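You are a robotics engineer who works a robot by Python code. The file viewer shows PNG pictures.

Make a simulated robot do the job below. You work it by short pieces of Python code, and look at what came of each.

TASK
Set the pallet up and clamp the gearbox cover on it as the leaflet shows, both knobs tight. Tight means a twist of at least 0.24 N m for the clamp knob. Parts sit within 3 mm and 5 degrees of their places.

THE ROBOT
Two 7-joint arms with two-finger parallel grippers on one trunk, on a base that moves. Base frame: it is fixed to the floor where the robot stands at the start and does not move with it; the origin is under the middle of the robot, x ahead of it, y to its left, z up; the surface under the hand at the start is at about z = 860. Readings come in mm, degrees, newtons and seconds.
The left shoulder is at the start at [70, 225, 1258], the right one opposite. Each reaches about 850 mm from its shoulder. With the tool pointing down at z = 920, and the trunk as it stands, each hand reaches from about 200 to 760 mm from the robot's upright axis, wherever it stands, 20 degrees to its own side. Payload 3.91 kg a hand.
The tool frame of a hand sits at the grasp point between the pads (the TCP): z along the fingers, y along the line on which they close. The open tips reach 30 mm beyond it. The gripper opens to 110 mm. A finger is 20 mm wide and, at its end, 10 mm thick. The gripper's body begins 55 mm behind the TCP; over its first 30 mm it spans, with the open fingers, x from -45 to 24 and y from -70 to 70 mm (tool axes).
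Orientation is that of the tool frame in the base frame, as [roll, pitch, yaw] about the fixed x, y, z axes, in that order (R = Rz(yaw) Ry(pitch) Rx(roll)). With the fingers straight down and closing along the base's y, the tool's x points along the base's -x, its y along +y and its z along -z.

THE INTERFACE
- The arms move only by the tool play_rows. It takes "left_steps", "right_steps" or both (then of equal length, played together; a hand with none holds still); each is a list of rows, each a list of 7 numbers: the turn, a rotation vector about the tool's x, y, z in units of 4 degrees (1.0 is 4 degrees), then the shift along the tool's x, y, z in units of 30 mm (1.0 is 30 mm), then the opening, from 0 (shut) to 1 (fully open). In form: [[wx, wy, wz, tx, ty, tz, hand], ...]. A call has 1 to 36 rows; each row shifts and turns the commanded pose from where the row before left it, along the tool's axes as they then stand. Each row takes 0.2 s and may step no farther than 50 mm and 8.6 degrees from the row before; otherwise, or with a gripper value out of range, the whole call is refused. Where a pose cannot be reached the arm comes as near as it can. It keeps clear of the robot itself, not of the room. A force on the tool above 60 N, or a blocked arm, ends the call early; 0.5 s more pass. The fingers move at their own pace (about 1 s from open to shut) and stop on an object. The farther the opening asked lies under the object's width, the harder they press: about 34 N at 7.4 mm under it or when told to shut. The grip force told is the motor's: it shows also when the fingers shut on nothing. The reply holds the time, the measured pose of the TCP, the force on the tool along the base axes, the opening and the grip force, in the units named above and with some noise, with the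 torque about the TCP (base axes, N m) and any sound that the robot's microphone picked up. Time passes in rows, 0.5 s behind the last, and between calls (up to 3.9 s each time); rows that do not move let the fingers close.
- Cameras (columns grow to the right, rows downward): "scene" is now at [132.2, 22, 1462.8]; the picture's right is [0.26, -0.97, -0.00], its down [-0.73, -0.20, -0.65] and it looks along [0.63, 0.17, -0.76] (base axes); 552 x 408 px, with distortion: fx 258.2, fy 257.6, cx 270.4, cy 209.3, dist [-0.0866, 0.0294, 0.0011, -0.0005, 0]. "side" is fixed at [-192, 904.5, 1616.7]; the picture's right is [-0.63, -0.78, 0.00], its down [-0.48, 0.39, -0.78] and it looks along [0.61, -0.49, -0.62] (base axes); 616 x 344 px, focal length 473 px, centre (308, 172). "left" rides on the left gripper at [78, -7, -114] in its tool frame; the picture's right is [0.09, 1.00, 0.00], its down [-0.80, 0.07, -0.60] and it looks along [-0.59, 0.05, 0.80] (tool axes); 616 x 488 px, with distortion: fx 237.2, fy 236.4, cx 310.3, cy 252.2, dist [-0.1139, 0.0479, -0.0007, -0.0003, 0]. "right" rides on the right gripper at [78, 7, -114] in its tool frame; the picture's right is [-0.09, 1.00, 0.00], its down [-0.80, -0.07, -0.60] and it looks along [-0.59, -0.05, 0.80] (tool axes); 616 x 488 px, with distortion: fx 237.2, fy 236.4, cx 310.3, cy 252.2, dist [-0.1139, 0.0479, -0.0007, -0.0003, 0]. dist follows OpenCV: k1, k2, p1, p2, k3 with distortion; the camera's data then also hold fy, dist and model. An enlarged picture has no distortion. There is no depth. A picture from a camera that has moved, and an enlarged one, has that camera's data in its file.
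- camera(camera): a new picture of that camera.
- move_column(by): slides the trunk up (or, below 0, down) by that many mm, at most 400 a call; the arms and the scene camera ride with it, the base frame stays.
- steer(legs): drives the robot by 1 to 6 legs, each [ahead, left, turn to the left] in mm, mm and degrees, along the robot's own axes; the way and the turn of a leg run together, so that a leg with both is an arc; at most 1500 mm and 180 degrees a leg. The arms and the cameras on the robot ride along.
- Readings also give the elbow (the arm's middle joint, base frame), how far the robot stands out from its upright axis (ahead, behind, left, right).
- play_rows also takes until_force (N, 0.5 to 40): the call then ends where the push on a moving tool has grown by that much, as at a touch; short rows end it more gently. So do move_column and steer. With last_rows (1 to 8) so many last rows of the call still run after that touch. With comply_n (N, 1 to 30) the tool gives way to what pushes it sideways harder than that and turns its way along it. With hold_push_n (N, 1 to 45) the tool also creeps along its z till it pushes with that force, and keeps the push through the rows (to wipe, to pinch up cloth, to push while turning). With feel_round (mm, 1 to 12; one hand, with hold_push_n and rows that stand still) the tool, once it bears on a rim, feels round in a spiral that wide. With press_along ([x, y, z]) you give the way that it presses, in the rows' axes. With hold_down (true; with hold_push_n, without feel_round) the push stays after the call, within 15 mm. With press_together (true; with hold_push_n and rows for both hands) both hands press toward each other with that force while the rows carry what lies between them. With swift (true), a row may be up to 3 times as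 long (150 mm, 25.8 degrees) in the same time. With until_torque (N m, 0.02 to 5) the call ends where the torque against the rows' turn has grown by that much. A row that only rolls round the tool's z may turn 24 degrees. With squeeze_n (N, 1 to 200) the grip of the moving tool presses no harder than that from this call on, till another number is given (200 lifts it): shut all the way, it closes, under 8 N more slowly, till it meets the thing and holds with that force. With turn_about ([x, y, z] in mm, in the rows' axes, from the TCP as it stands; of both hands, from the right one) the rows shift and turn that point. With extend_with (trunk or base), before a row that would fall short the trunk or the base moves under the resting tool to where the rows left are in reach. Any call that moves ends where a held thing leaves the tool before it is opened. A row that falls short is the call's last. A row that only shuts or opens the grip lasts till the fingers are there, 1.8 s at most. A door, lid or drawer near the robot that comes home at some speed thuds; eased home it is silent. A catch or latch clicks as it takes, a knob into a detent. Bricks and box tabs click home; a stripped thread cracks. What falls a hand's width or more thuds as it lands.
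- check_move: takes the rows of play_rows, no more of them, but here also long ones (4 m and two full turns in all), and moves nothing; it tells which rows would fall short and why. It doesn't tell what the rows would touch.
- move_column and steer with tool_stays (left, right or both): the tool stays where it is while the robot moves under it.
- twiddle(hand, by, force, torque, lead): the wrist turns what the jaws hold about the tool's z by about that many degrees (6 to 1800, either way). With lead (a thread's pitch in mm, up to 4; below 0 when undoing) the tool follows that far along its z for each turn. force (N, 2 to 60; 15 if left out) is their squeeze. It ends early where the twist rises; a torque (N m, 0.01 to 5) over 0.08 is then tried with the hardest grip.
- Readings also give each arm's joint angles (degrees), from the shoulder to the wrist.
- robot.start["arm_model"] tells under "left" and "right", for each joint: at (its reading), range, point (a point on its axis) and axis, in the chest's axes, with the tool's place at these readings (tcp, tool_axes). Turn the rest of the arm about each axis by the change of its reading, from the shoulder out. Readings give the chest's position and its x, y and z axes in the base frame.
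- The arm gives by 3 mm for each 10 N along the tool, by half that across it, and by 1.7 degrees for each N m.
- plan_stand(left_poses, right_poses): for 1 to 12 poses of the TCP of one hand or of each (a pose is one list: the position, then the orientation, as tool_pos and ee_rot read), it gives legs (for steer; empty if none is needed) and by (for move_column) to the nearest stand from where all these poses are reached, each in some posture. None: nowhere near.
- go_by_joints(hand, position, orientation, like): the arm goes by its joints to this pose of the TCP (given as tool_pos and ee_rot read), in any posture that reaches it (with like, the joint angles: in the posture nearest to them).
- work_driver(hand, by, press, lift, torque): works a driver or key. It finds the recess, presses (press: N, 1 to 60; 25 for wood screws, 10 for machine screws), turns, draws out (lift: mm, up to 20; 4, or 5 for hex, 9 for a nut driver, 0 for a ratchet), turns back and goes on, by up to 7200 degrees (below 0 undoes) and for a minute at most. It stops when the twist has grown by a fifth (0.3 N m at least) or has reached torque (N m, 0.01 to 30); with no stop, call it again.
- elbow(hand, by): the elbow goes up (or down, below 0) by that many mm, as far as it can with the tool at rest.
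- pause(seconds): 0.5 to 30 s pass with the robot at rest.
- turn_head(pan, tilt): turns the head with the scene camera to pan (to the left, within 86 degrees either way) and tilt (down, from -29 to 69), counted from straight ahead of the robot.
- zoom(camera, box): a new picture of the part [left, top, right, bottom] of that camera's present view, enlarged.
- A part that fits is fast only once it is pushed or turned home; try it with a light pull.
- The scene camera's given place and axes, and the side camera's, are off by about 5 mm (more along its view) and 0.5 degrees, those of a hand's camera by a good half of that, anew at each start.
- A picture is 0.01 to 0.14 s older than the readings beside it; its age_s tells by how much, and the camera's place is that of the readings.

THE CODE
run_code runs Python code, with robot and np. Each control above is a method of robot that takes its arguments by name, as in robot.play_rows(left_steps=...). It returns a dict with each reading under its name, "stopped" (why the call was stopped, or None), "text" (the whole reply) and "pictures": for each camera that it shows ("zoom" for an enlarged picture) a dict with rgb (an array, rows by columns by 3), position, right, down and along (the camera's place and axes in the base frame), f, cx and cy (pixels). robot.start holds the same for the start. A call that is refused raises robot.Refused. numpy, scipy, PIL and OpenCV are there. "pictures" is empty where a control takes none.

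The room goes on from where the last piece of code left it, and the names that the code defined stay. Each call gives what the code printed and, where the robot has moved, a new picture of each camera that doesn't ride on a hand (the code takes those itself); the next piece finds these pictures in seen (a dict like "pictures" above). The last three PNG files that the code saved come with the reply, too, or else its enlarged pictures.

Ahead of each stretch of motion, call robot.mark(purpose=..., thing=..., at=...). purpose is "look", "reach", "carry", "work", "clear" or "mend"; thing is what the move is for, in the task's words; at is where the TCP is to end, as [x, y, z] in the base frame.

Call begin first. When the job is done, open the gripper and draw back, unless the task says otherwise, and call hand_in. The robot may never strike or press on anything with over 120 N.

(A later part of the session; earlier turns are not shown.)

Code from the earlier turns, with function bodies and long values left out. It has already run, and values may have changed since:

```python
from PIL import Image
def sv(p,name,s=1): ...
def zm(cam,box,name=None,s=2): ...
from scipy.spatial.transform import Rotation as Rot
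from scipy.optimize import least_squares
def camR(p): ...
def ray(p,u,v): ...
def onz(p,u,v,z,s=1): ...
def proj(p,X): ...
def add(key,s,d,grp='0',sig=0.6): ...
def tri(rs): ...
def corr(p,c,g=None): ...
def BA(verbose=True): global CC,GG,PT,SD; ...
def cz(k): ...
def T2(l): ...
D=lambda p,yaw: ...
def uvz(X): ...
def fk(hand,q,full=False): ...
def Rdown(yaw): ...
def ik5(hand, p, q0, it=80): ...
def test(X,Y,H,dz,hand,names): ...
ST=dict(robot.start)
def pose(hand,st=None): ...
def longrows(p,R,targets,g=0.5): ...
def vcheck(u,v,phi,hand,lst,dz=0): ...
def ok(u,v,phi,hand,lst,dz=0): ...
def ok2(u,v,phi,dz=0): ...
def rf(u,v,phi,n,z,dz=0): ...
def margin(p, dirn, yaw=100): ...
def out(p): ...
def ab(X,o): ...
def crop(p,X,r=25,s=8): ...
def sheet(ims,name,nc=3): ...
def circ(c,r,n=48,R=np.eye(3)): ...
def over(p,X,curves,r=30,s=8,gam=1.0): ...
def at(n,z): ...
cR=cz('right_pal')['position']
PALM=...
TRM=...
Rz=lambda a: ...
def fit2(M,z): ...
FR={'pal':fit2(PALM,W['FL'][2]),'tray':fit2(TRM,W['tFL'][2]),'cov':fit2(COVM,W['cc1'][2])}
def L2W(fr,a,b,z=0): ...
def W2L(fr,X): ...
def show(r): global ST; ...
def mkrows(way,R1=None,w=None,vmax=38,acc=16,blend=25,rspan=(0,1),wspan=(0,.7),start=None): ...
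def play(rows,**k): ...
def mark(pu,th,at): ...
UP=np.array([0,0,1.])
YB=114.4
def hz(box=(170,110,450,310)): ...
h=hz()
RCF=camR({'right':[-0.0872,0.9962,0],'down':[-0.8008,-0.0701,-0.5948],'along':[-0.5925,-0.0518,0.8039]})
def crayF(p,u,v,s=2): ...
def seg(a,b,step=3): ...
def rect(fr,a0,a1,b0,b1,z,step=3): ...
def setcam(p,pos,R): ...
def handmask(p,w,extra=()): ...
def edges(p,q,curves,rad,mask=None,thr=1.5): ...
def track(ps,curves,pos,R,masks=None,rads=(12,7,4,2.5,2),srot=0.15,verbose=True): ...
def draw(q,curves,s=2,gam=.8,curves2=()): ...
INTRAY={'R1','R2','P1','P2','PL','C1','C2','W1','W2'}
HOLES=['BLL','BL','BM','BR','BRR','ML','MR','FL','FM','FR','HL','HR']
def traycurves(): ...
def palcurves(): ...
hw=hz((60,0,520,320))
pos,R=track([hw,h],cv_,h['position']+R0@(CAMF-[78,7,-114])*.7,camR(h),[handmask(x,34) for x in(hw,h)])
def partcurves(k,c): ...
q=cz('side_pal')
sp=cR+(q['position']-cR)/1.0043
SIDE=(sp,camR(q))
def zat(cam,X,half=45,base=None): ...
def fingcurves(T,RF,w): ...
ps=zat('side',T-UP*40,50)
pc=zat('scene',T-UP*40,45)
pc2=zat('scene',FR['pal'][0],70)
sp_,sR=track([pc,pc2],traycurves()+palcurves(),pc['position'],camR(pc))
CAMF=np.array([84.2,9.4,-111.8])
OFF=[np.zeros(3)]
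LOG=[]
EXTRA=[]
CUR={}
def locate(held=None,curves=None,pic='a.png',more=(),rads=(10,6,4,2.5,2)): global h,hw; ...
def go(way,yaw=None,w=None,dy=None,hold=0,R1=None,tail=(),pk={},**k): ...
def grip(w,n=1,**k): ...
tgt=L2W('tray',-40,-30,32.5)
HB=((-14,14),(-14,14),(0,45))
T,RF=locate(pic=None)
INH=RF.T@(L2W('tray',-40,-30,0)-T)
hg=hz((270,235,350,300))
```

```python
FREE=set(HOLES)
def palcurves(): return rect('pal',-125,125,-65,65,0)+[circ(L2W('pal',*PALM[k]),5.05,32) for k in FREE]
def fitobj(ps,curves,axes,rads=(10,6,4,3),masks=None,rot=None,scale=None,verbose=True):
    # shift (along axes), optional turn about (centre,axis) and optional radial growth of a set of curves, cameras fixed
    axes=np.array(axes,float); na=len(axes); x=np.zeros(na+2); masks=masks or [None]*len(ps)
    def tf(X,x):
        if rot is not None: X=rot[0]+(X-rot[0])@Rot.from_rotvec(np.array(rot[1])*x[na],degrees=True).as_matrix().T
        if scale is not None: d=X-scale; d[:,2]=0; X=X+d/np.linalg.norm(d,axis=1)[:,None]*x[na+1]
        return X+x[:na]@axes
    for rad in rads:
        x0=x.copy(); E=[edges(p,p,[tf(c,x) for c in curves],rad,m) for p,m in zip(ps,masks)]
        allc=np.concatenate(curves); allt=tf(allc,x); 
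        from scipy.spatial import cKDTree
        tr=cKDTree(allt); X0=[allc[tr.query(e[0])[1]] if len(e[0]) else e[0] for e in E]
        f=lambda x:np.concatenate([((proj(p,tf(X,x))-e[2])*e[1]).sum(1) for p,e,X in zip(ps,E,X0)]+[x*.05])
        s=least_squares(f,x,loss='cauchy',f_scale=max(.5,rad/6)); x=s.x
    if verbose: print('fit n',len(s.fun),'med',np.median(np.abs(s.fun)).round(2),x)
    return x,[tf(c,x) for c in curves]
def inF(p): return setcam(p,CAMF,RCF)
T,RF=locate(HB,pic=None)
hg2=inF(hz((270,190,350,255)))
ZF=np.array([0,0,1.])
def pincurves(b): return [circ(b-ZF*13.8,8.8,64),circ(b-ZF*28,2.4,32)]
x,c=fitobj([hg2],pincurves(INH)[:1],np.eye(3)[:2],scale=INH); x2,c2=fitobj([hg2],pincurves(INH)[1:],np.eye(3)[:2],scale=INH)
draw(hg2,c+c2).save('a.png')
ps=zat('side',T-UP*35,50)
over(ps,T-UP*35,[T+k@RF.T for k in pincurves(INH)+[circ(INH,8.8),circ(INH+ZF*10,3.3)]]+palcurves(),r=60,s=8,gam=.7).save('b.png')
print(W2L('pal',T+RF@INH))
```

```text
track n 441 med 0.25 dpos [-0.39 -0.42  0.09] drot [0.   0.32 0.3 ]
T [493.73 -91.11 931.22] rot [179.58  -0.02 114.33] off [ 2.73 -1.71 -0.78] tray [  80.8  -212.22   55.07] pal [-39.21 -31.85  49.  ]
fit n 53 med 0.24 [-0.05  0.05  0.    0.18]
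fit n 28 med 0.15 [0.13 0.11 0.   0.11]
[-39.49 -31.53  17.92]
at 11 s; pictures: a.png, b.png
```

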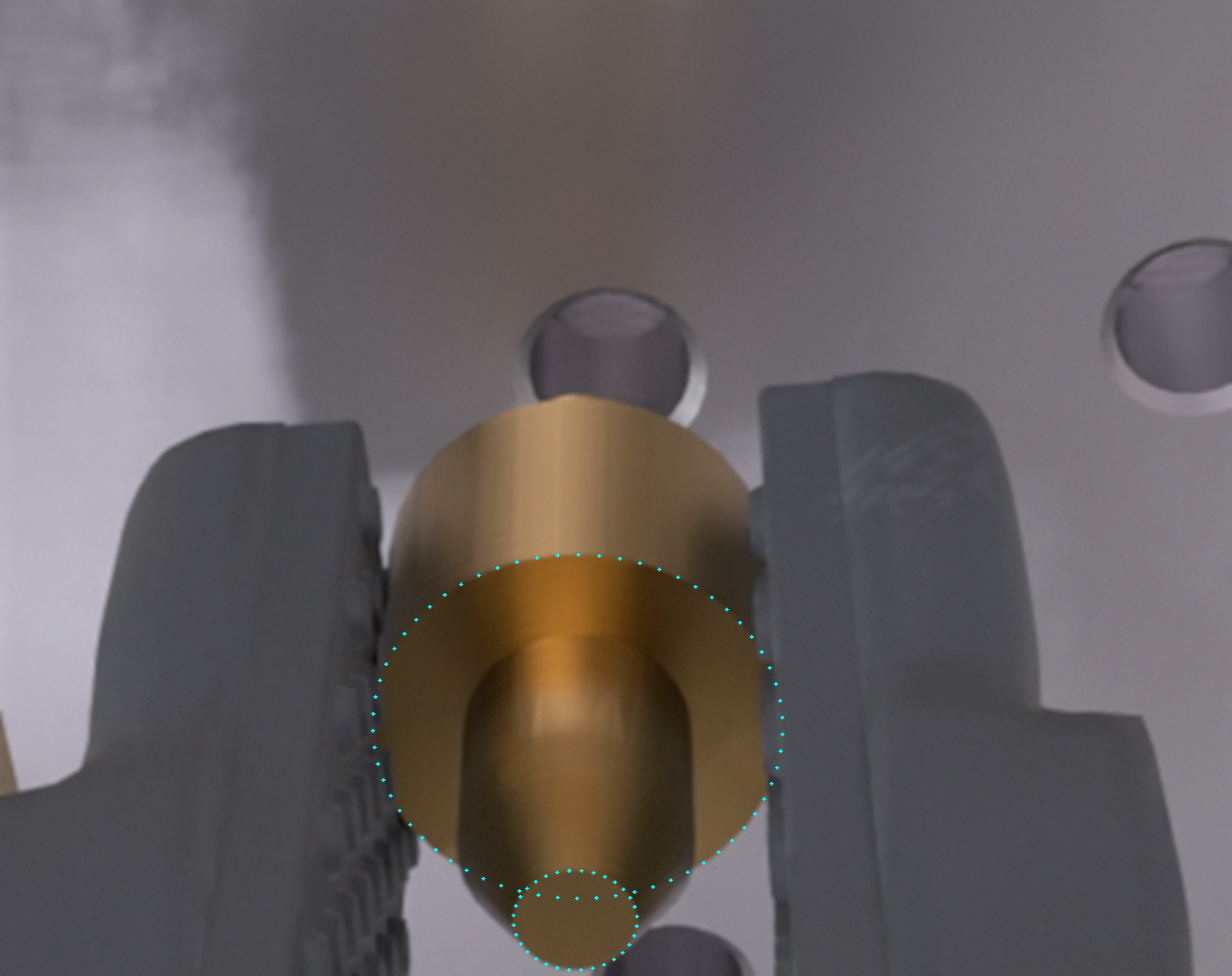

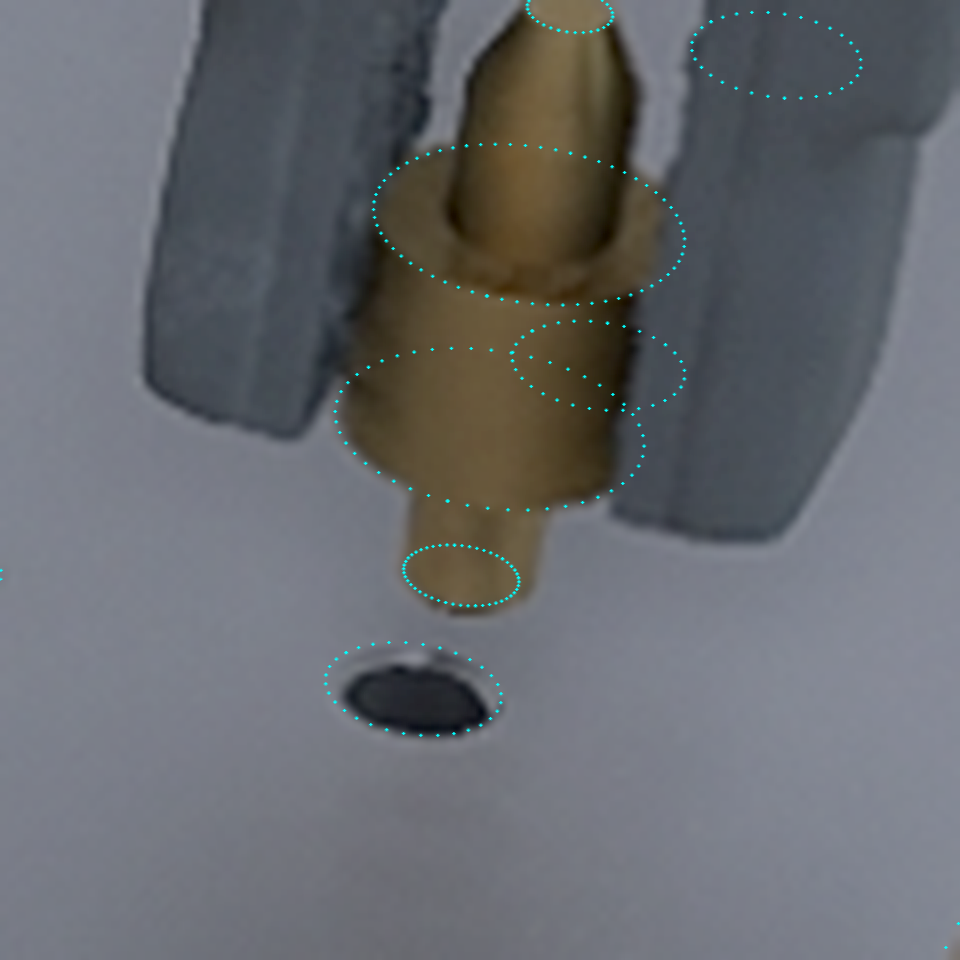

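```python
def insert(hole,zmid,over_=1.5,F=10,fr='pal',z0=0,step=4):
    dst=L2W(fr,*hole,z0)-CUR['R']@INH
    r=go([dst+UP*zmid,dst-UP*over_],vmax=step,acc=4,blend=2,pk=dict(until_force=F))
    T,RF=locate(HB); print('part at',W2L(fr,T+RF@INH))
FREE.discard('FL')
insert(PALM['FL'],14)
```

```text
t 12.6 stop None pos [492.2, -87.4, 913.2] rot [180.0, 0.0, 114.4] F [-1.9, -2.3, 3.4] T [0.01, 0.07, 0.01] w 16.3 gf 34.5 q [102.0, 47.5, -122.8, 131.4, -66.4, -9.4, -109.1]
{"right joints allow a turn about the tool's z of": [280.0, -70.0]}
track n 387 med 0.26 dpos [ 0.1  -0.98  1.13] drot [0.06 0.14 0.15]
T [495.3  -89.64 913.3 ] rot [179.76  -0.15 114.38] off [ 3.1  -2.24  0.1 ] tray [  80.11 -210.19   37.14] pal [-39.91 -29.82  31.07]
part at [-40.26 -29.6   -0.01]
at 13 s; pictures: scene, side, a.png
```

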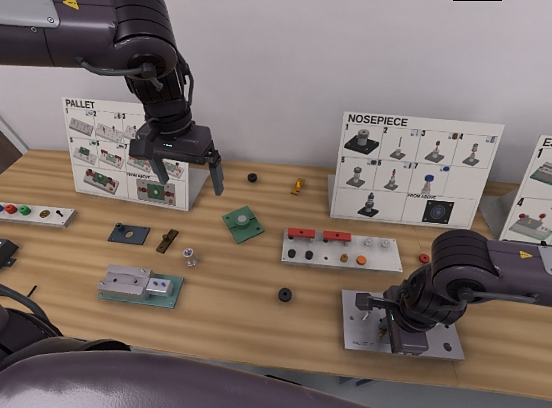

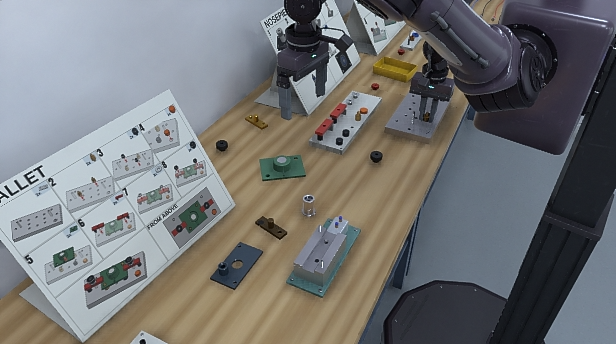

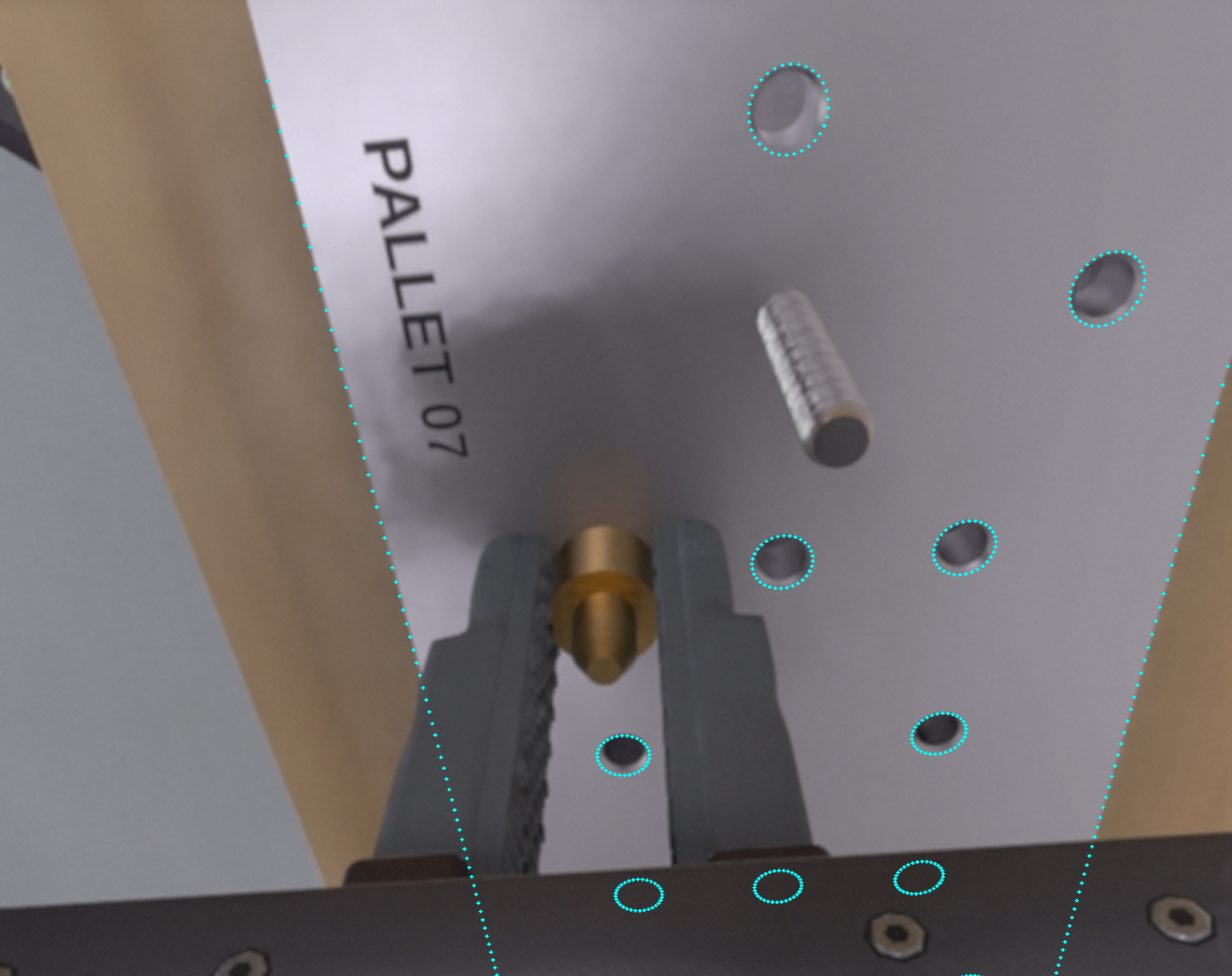

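```python
def leave_to(old,new,tgt,w_open,w_next,yaw=YB,zc=975,hover=20,dy=None,**k):
    T=CUR['T']; mark('clear',old,T); grip(w_open)
    mark('reach',new,tgt)
    go([[T[0],T[1],zc],[tgt[0],tgt[1],zc],tgt+UP*hover],yaw,w_next,dy=dy,blend=35,acc=14,wspan=(.2,.7),**k)
tgt=L2W('tray',*TRM['P2'],32.5)
leave_to('first locating pin','second locating pin',tgt,34,34)
locate(); sv(zat('side',FR['pal'][0],50),'b.png',2)
```

```text
t 13.8 stop None pos [492.7, -87.3, 913.2] rot [180.0, 0.0, 114.4] F [-0.4, 0.0, -0.7] T [0.02, 0.02, -0.03] w 33.6 gf 0.1 q [102.1, 47.5, -122.8, 131.5, -66.5, -9.3, -109.0]
{'left_mean force': [-0.12, 0.0, 0.04], 'right_mean force': [-0.39, -0.25, 0.43], "right joints allow a turn about the tool's z of": [280.0, -70.0]}
t 17.0 stop None pos [623.3, 56.2, 927.2] rot [-179.9, 0.2, 114.4] F [-0.6, -0.5, -0.5] T [-0.01, 0.0, 0.02] w 33.6 gf 0.0 q [99.6, 19.3, -116.0, 91.2, -67.0, 8.4, -117.2]
{"right joints allow a turn about the tool's z of": [290.0, -70.0]}
track n 488 med 0.25 dpos [2.52 1.39 0.03] drot [-0.1  -0.12  0.02]
T [628.53  55.29 927.27] rot [-179.79    0.15  114.29] off [ 5.23 -0.91  0.07] tray [  3.35 -28.91  51.12] pal [-116.87  151.37   45.05]
at 17 s; pictures: scene, side, a.png, b.png
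```

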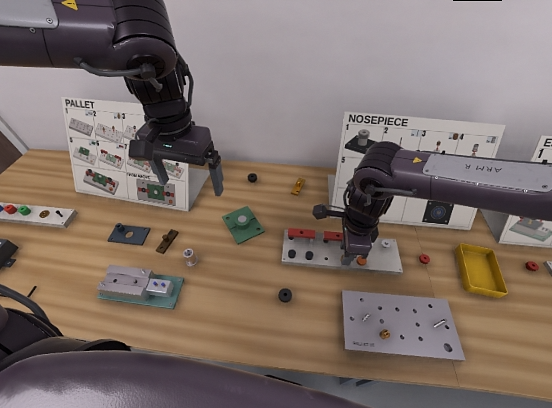

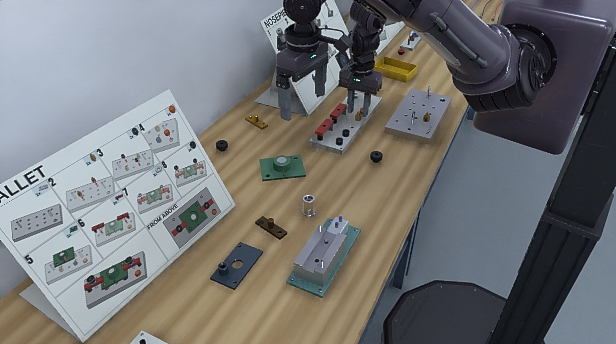

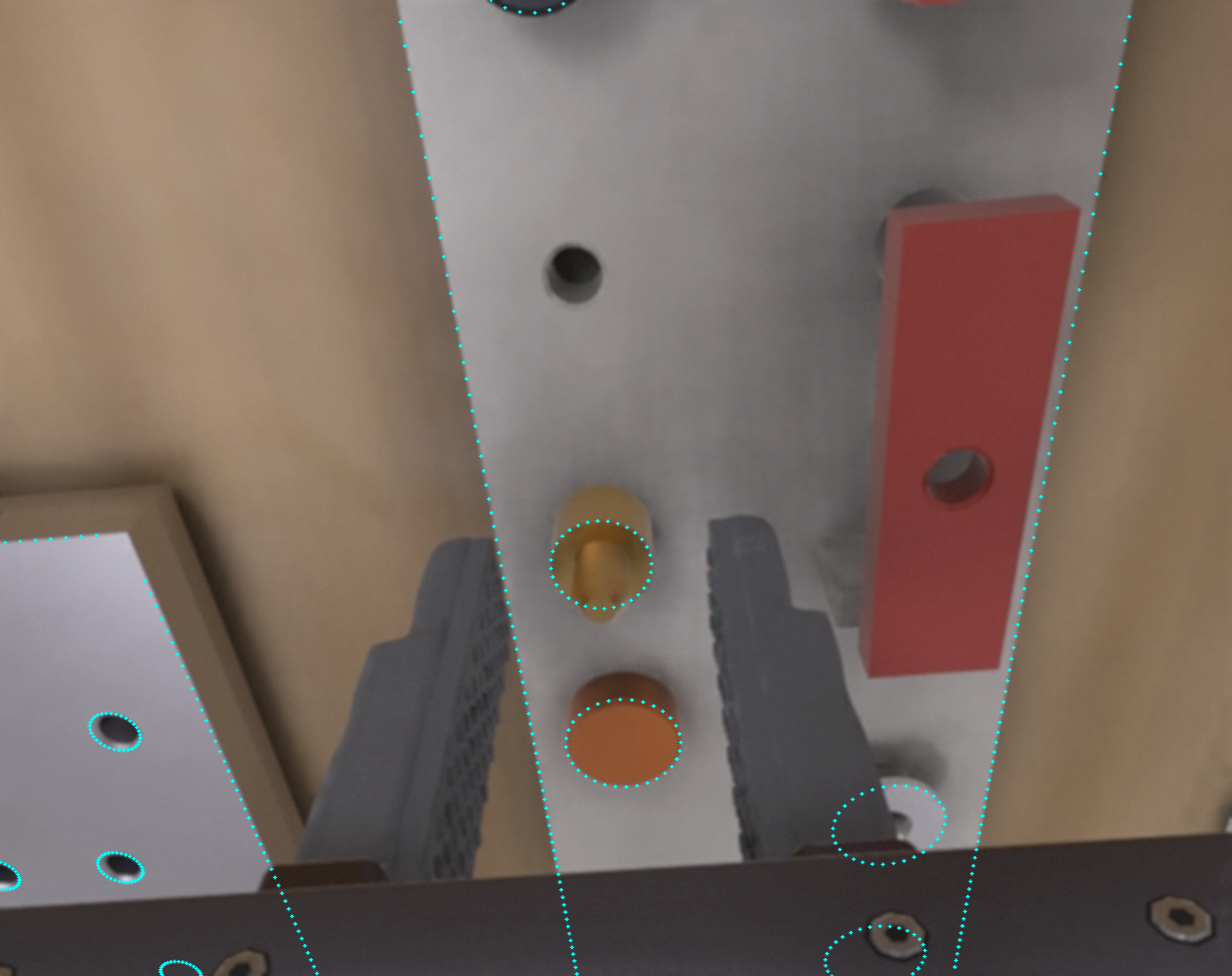

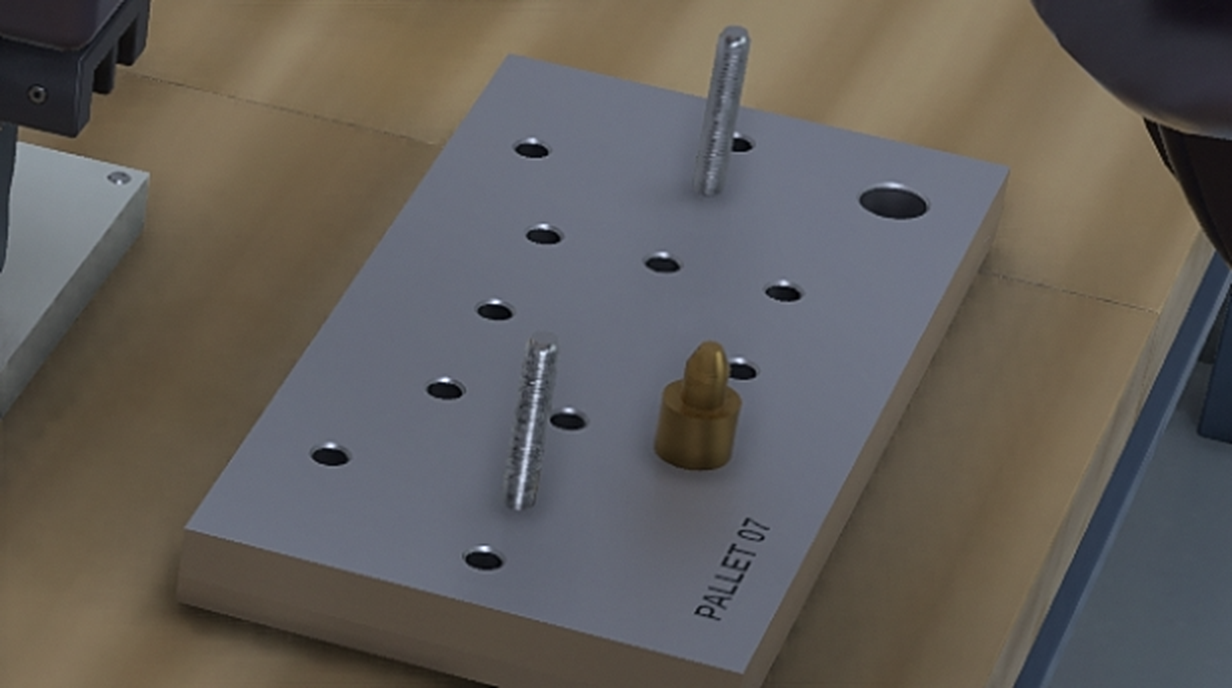

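```python
def pick_carry(k,name,hole,wr,zg=32.5,zc=965,hov=16,topc=None):
    global INH,hg
    tgt=L2W('tray',*TRM[k],zg)
    go([tgt+UP*10,tgt],acc=8); grip(0)
    T,RF=locate(pic=None); INH=RF.T@(L2W('tray',*TRM[k],0)-T); print('in hand',INH)
    assert wr[0]<ST['right_width']<wr[1]
    INTRAY.discard(k); dst=L2W('pal',*PALM[hole],0)-RF@INH
    mark('carry',name,dst)
    go([[T[0],T[1],zc],[dst[0],dst[1],zc],dst+UP*hov],blend=30,acc=12)
def inhand(hz_,r,pic='b.png'):
    global INH
    T,RF=locate(HB)
    g=inF(hz((265,185,355,260))); x,c=fitobj([g],[circ(INH-ZF*hz_,r,64)],np.eye(3)[:2],scale=INH,rads=(14,8,4,3))
    draw(g,c,1.5).save(pic); INH=INH+[x[0],x[1],0]; print('INH',INH,'part at',W2L('pal',T+RF@INH))
pick_carry('P2','second locating pin','BR',(14,19))
inhand(13.8,8.95)
```

```text
t 18.1 stop None pos [624.1, 53.9, 908.3] rot [-180.0, 0.2, 114.4] F [0.2, 0.1, -0.1] T [0.02, 0.0, 0.02] w 33.6 gf 0.1 q [97.7, 19.1, -117.1, 90.4, -65.4, 6.8, -117.6]
{"right joints allow a turn about the tool's z of": [300.0, -70.0]}
t 18.9 stop None pos [623.8, 52.8, 908.5] rot [-179.9, 0.2, 114.4] F [-0.7, -1.0, 0.1] T [0.01, -0.02, -0.01] w 16.5 gf 33.8 q [97.7, 19.1, -117.1, 90.3, -65.5, 7.0, -117.7]
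{'left_mean force': [-0.33, 0.29, 0.22], 'right_mean force': [-0.13, 0.25, 0.11], "right joints allow a turn about the tool's z of": [300.0, -70.0]}
track n 344 med 0.25 dpos [-0.35  0.95  0.05] drot [-0.14 -0.09 -0.04]
T [628.25  52.62 908.68] rot [-179.72    0.21  114.31] off [ 4.45 -0.18  0.18] tray [  5.66 -30.27  32.52] pal [-114.56  150.02   26.45]
in hand [ 0.79  0.43 32.52]
t 22.3 stop None pos [578.2, -136.5, 929.1] rot [-179.9, 0.2, 114.4] F [0.7, 0.1, -0.2] T [-0.02, -0.05, -0.01] w 16.5 gf 33.6 q [107.8, 56.4, -125.2, 119.8, -67.7, -1.5, -128.7]
{"right joints allow a turn about the tool's z of": [300.0, -40.0]}
track n 610 med 0.29 dpos [-0.36 -1.26  1.26] drot [-0.03  0.19  0.24]
T [ 582.48 -137.55  930.29] rot [179.83   0.07 114.27] off [ 4.28 -1.05  1.19] tray [ 159.82 -150.66   54.14] pal [39.73 29.8  48.07]
fit n 54 med 0.24 [-0.22 -0.32  0.    0.02]
INH [ 0.57  0.11 32.52] part at [39.2  30.01 15.55]
at 22 s; pictures: scene, side, a.png, b.png
```

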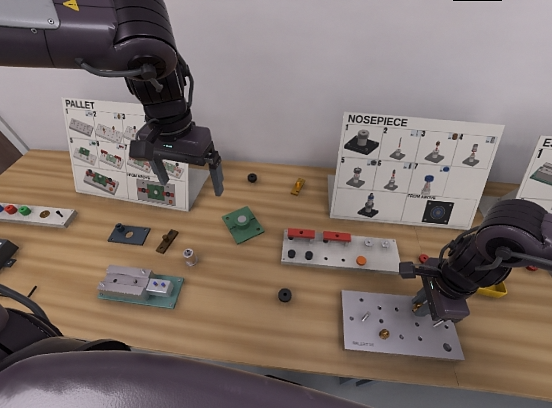

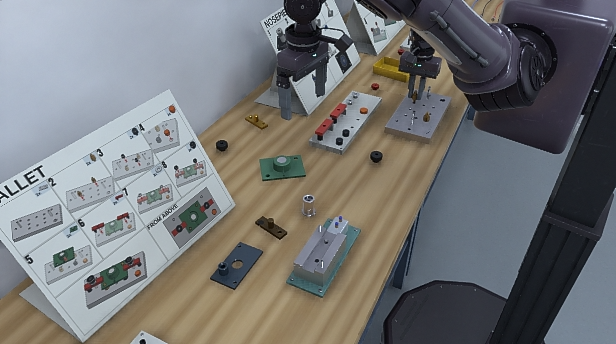

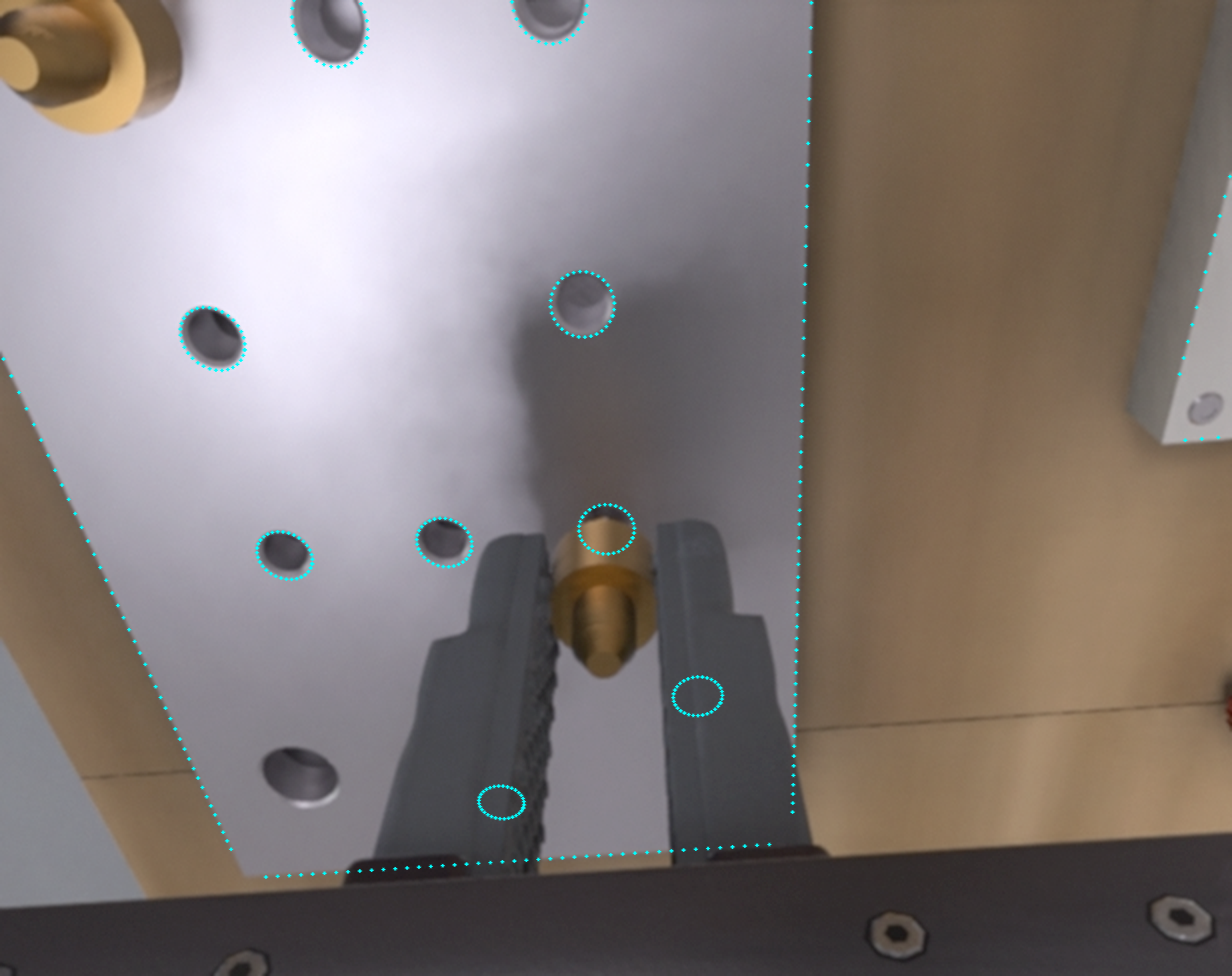

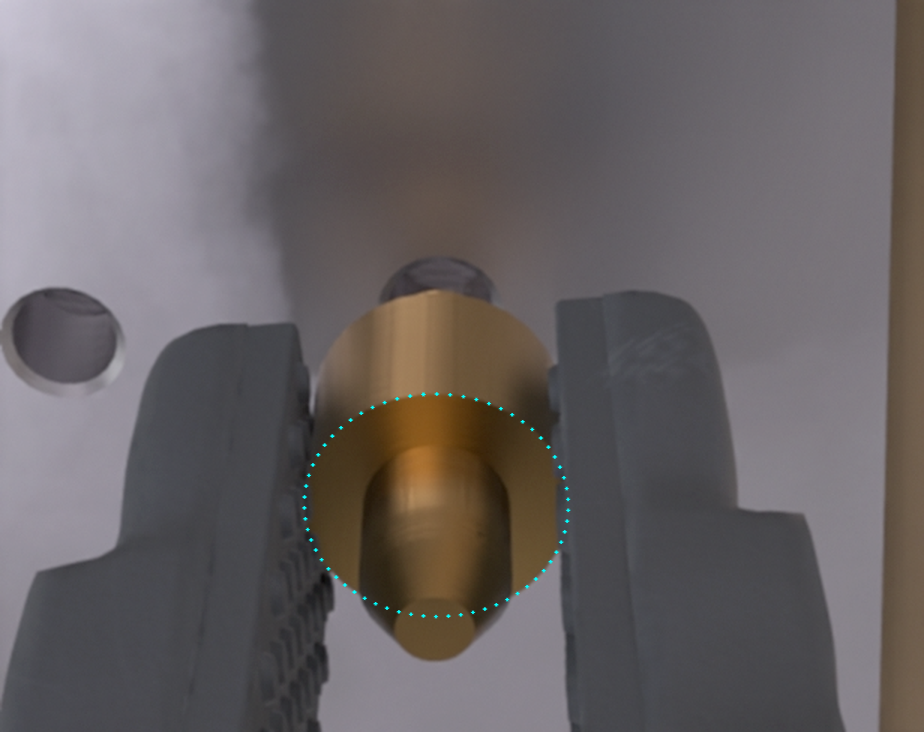

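```python
def insert(hole,zmid,over_=1.5,F=10,fr='pal',z0=0,step=4):
    dst=L2W(fr,*hole,z0)-CUR['R']@INH
    r=go([dst+UP*zmid,dst-UP*over_],vmax=step,acc=4,blend=2,pk=dict(until_force=F))
    T,RF=locate(HB); x=W2L(fr,T+RF@INH); print('part at',x); return x-[*hole,z0]
locate(HB,pic=None); FREE.discard('BR')
e=insert(PALM['BR'],13)
assert abs(e[2])<0.7
tgt=L2W('tray',*TRM['R1'],32.5)
leave_to('second locating pin','first rest pad',tgt,34,35,zc=968)
locate(); sv(zat('side',FR['pal'][0],50),'b.png',2)
```

```text
track n 613 med 0.3 dpos [-0.19 -0.37  0.24] drot [-0.04  0.19  0.23]
T [ 582.49 -137.54  930.31] rot [179.83   0.08 114.28] off [ 4.29 -1.04  1.21] tray [ 159.82 -150.65   54.16] pal [39.73 29.81 48.08]
t 23.8 stop None pos [578.4, -137.0, 914.5] rot [-180.0, 0.2, 114.4] F [-0.6, 0.0, 4.3] T [0.03, -0.02, 0.0] w 16.5 gf 33.8 q [105.6, 55.9, -125.9, 118.5, -65.7, -3.1, -129.6]
{"right joints allow a turn about the tool's z of": [300.0, -40.0]}
track n 542 med 0.29 dpos [ 0.01 -0.61 -0.24] drot [0.01 0.12 0.29]
T [ 582.8  -138.3   915.23] rot [179.76   0.07 114.25] off [ 4.4  -1.3   0.73] tray [ 160.63 -150.69   39.08] pal [40.54 29.78 33.01]
part at [40.01 30.02  0.49]
t 24.9 stop None pos [581.0, -136.9, 913.0] rot [-179.9, 0.2, 114.4] F [-0.6, 0.3, 0.0] T [-0.01, 0.0, 0.0] w 33.6 gf 0.1 q [105.4, 55.9, -126.0, 118.4, -65.6, -3.3, -129.7]
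{'left_mean force': [0.18, 0.11, -0.11], 'right_mean force': [-0.25, -0.2, 1.5], "right joints allow a turn about the tool's z of": [300.0, -40.0]}
t 28.7 stop None pos [567.1, 174.3, 925.3] rot [-179.9, 0.2, 114.4] F [-0.3, -0.4, -0.1] T [0.02, 0.01, -0.02] w 33.6 gf 0.1 q [97.1, -1.6, -112.7, 79.0, -68.7, 11.0, -107.5]
{"right joints allow a turn about the tool's z of": [290.0, -90.0]}
track n 232 med 0.26 dpos [-0.03  1.31  1.51] drot [-0.01  0.08  0.12]
T [571.59 174.5  927.44] rot [179.98   0.14 114.36] off [4.49 0.2  2.14] tray [-128.73  -31.38   51.29] pal [-248.96  148.75   45.21]
at 29 s; pictures: scene, side, a.png, b.png
```

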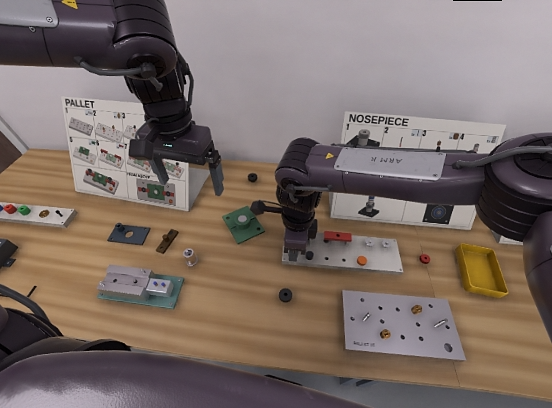

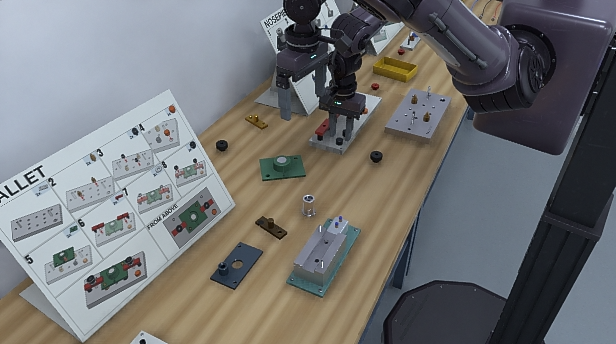

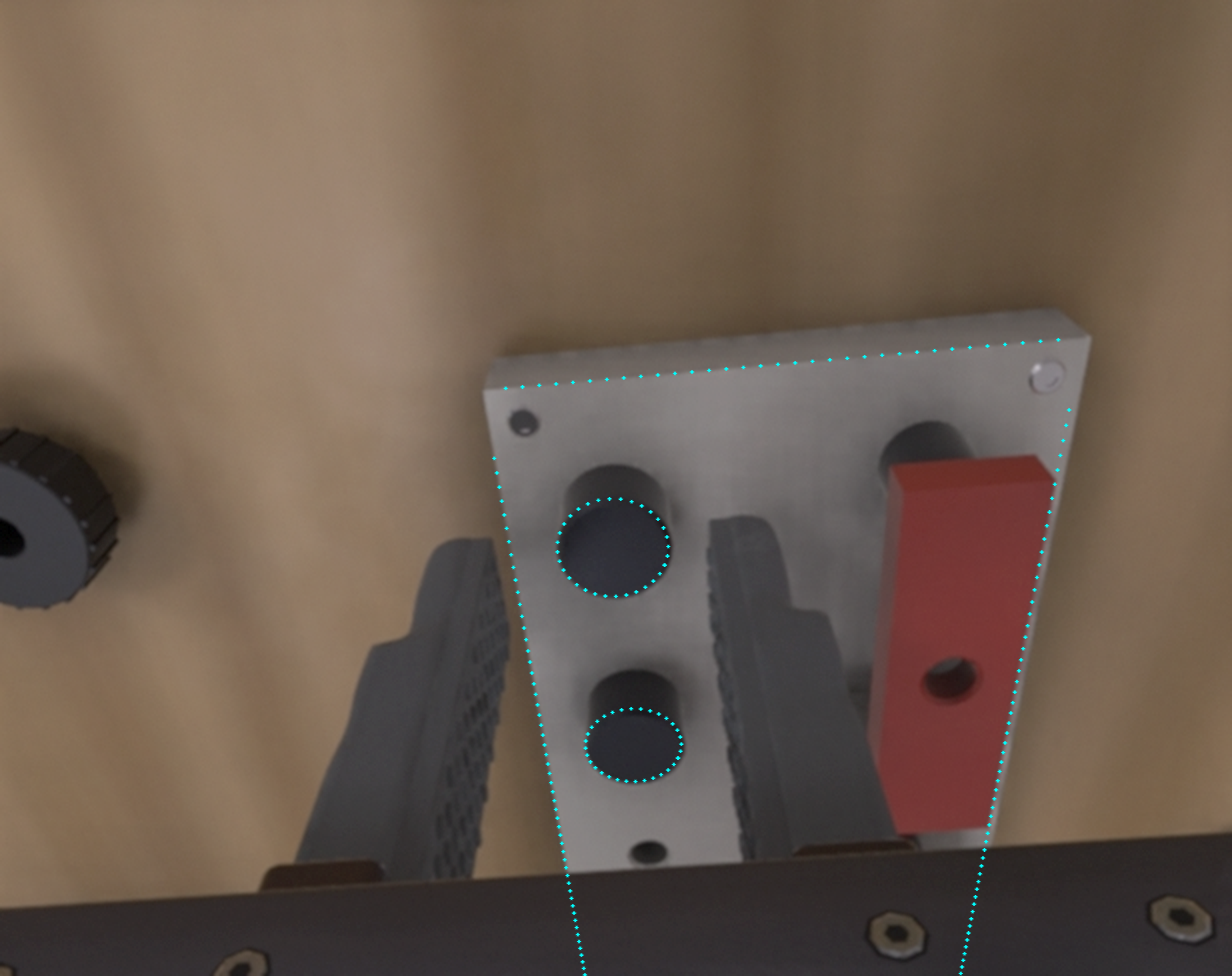

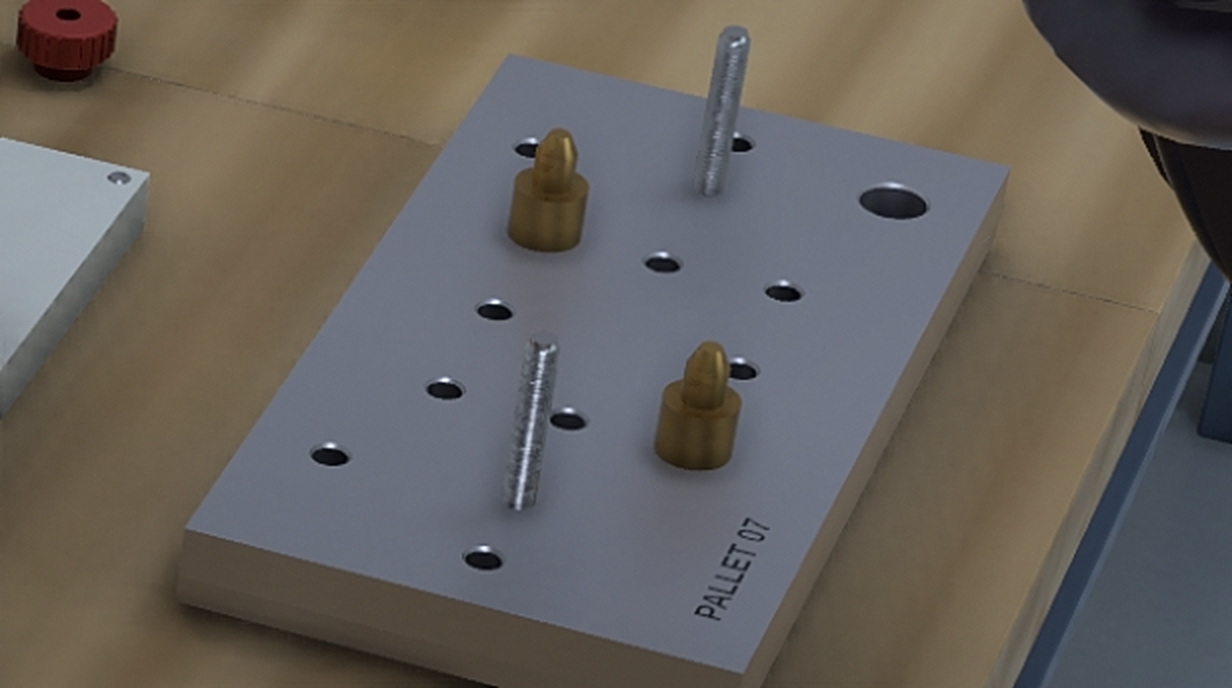

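```python
pick_carry('R1','first rest pad','BL',(15,21))
inhand(13.5,9.6); sv(zat('side',FR['pal'][0],50),'c.png',2)
```

```text
t 29.8 stop None pos [569.5, 177.0, 907.0] rot [-179.9, 0.2, 114.5] F [-0.8, -0.1, 0.1] T [0.0, 0.0, 0.01] w 33.3 gf 0.2 q [95.0, -2.8, -114.2, 76.6, -67.2, 10.2, -108.4]
{"right joints allow a turn about the tool's z of": [290.0, -90.0]}
t 30.5 stop None pos [567.8, 176.1, 906.7] rot [-179.8, 0.3, 114.5] F [-0.2, 0.0, -0.1] T [0.01, -0.01, 0.0] w 18.4 gf 34.3 q [95.0, -2.7, -114.2, 76.8, -67.3, 10.2, -108.3]
{'left_mean force': [0.25, 0.03, -0.02], 'right_mean force': [-0.28, -0.22, -0.09], "right joints allow a turn about the tool's z of": [290.0, -90.0]}
track n 124 med 0.24 dpos [ 0.33 -0.61 -2.1 ] drot [ 0.03 -0.06 -0.  ]
T [572.14 175.72 906.6 ] rot [-179.71    0.19  114.34] off [ 4.34 -0.38 -0.1 ] tray [-129.62  -30.38   30.45] pal [-249.85  149.76   24.37]
in hand [ 0.48  0.53 30.44]
t 33.9 stop None pos [548.1, -63.6, 927.9] rot [-179.8, 0.3, 114.5] F [-0.6, -0.2, -0.1] T [0.03, -0.02, 0.0] w 18.4 gf 34.6 q [104.1, 42.9, -120.2, 121.0, -67.3, -1.5, -113.8]
{"right joints allow a turn about the tool's z of": [290.0, -60.0]}
track n 565 med 0.27 dpos [-0.72 -1.6   1.47] drot [-0.08  0.07  0.23]
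T [551.8  -65.15 928.98] rot [179.96   0.13 114.35] off [ 3.7  -1.55  1.08] tray [  81.22 -148.62   52.83] pal [-38.87  31.76  46.75]
fit n 61 med 0.41 [-0.75 -0.45  0.   -0.49]
INH [-0.27  0.08 30.44] part at [-38.53  31.86  16.31]
at 34 s; pictures: scene, side, a.png, b.png, c.png
```

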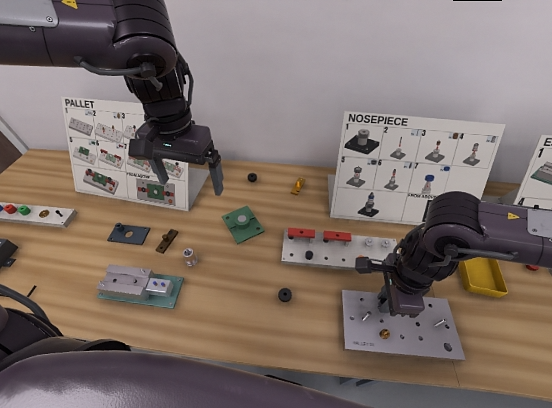

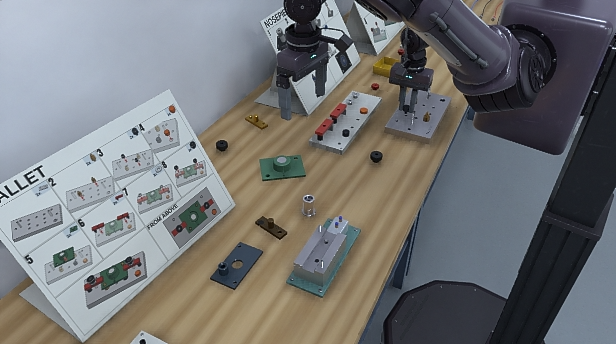

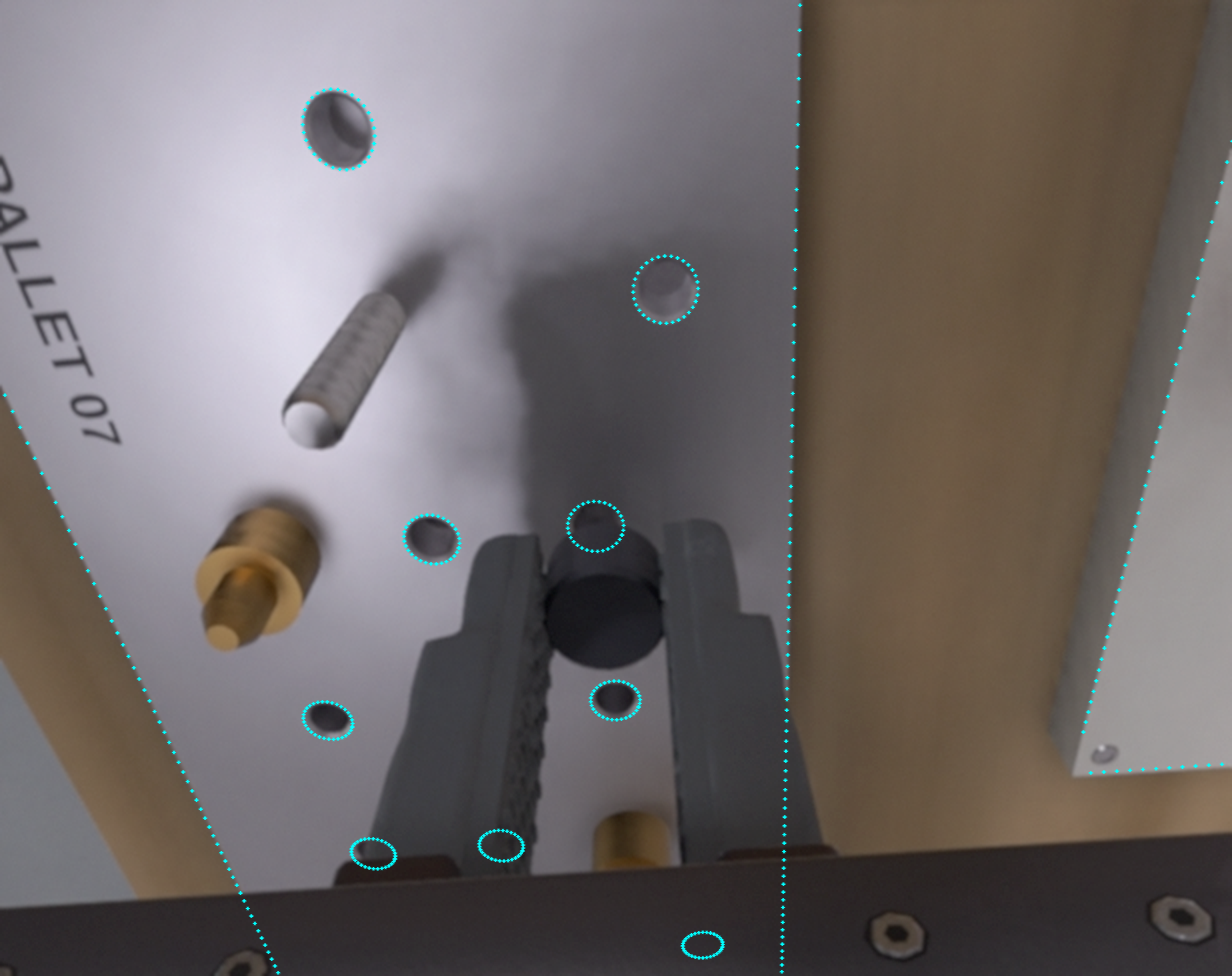

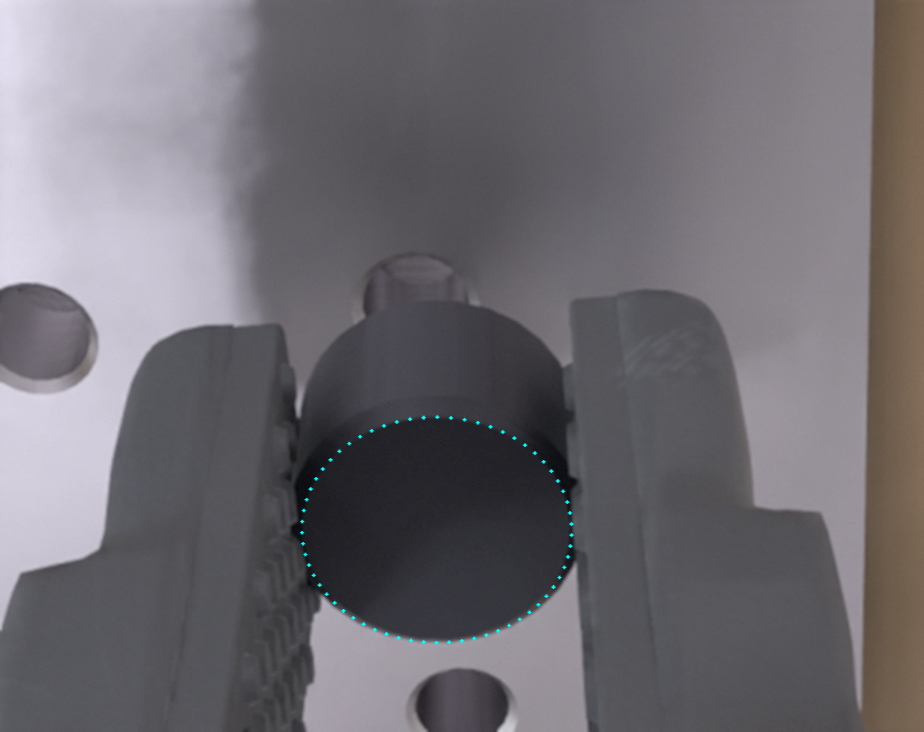

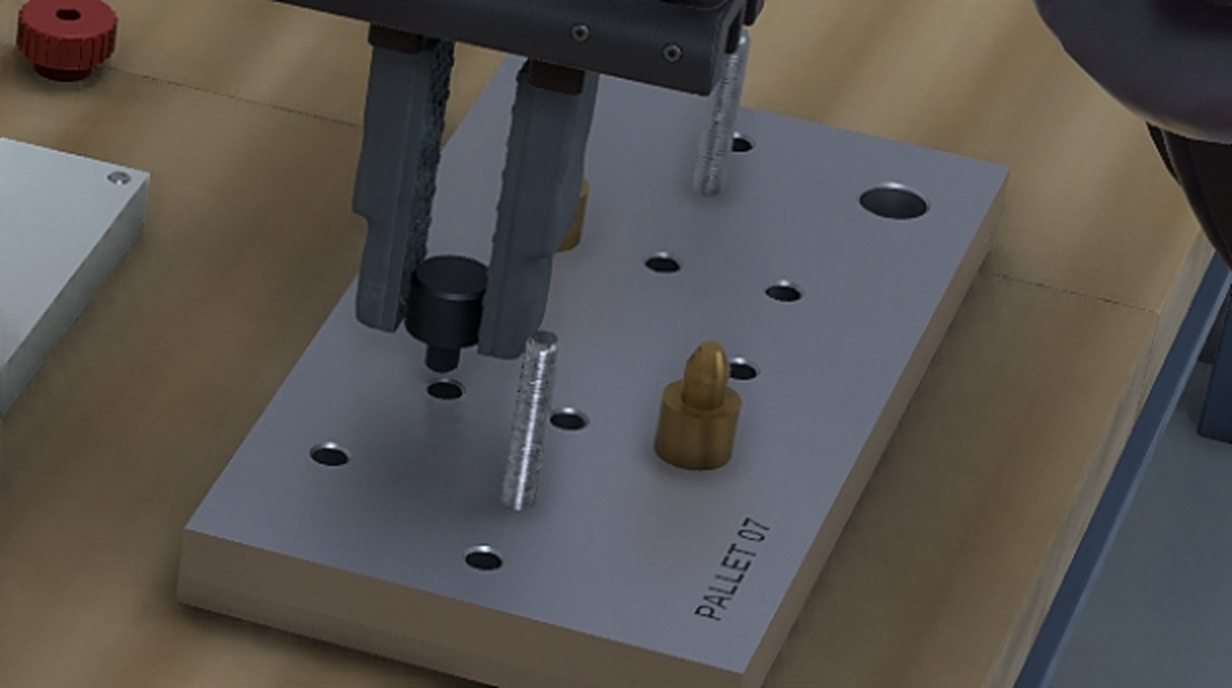

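```python
inhand(14,9.05); FREE.discard('BL')
e=insert(PALM['BL'],13.5)
assert abs(e[2])<0.9
tgt=L2W('tray',*TRM['R2'],33)
leave_to('first rest pad','second rest pad',tgt,35,35,zc=962)
locate(); sv(zat('side',FR['pal'][0],50),'b.png',2)
```

```text
track n 564 med 0.28 dpos [-0.07 -0.4   0.28] drot [-0.09  0.07  0.23]
T [551.81 -65.15 928.98] rot [179.96   0.14 114.36] off [ 3.71 -1.55  1.08] tray [  81.22 -148.61   52.83] pal [-38.88  31.77  46.75]
fit n 61 med 0.5 [0.33 0.04 0.   0.02]
INH [ 0.06  0.12 30.44] part at [-38.86  31.91  16.31]
t 35.5 stop None pos [545.6, -64.2, 910.9] rot [180.0, 0.3, 114.5] F [1.3, -3.1, 3.6] T [-0.03, -0.06, 0.02] w 18.4 gf 33.9 q [101.9, 42.1, -121.1, 120.0, -65.8, -3.8, -114.1]
{"right joints allow a turn about the tool's z of": [290.0, -60.0]}
track n 447 med 0.26 dpos [-0.04  0.84  0.87] drot [0.01 0.15 0.22]
T [549.44 -64.84 912.84] rot [179.81   0.32 114.37] off [ 3.84 -0.64  1.94] tray [  79.96 -150.63   36.69] pal [-40.13  29.74  30.62]
part at [-40.02  29.96   0.18]
t 36.6 stop None pos [545.5, -64.2, 910.9] rot [-179.9, 0.2, 114.5] F [-0.6, -0.9, 2.9] T [0.04, -0.01, 0.0] w 34.0 gf 0.1 q [101.9, 42.2, -121.1, 119.9, -65.8, -3.6, -114.3]
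{'left_mean force': [-0.05, -0.3, 0.01], 'right_mean force': [0.2, -0.65, 1.37], "right joints allow a turn about the tool's z of": [290.0, -60.0]}
t 39.8 stop None pos [586.0, 136.0, 926.7] rot [-179.6, -0.3, 114.6] F [-1.3, -1.1, -0.4] T [0.01, 0.01, 0.02] w 34.3 gf 0.0 q [98.1, 5.6, -113.6, 84.3, -67.9, 10.5, -109.9]
{"right joints allow a turn about the tool's z of": [290.0, -80.0]}
track n 240 med 0.27 dpos [-0.09  0.73  0.07] drot [-0.05  0.1   0.14]
T [589.77 135.68 929.01] rot [-179.65   -0.09  114.43] off [ 3.77 -0.32  2.31] tray [-85.88 -30.9   52.86] pal [-206.1   149.28   46.79]
at 40 s; pictures: scene, side, a.png, b.png
```

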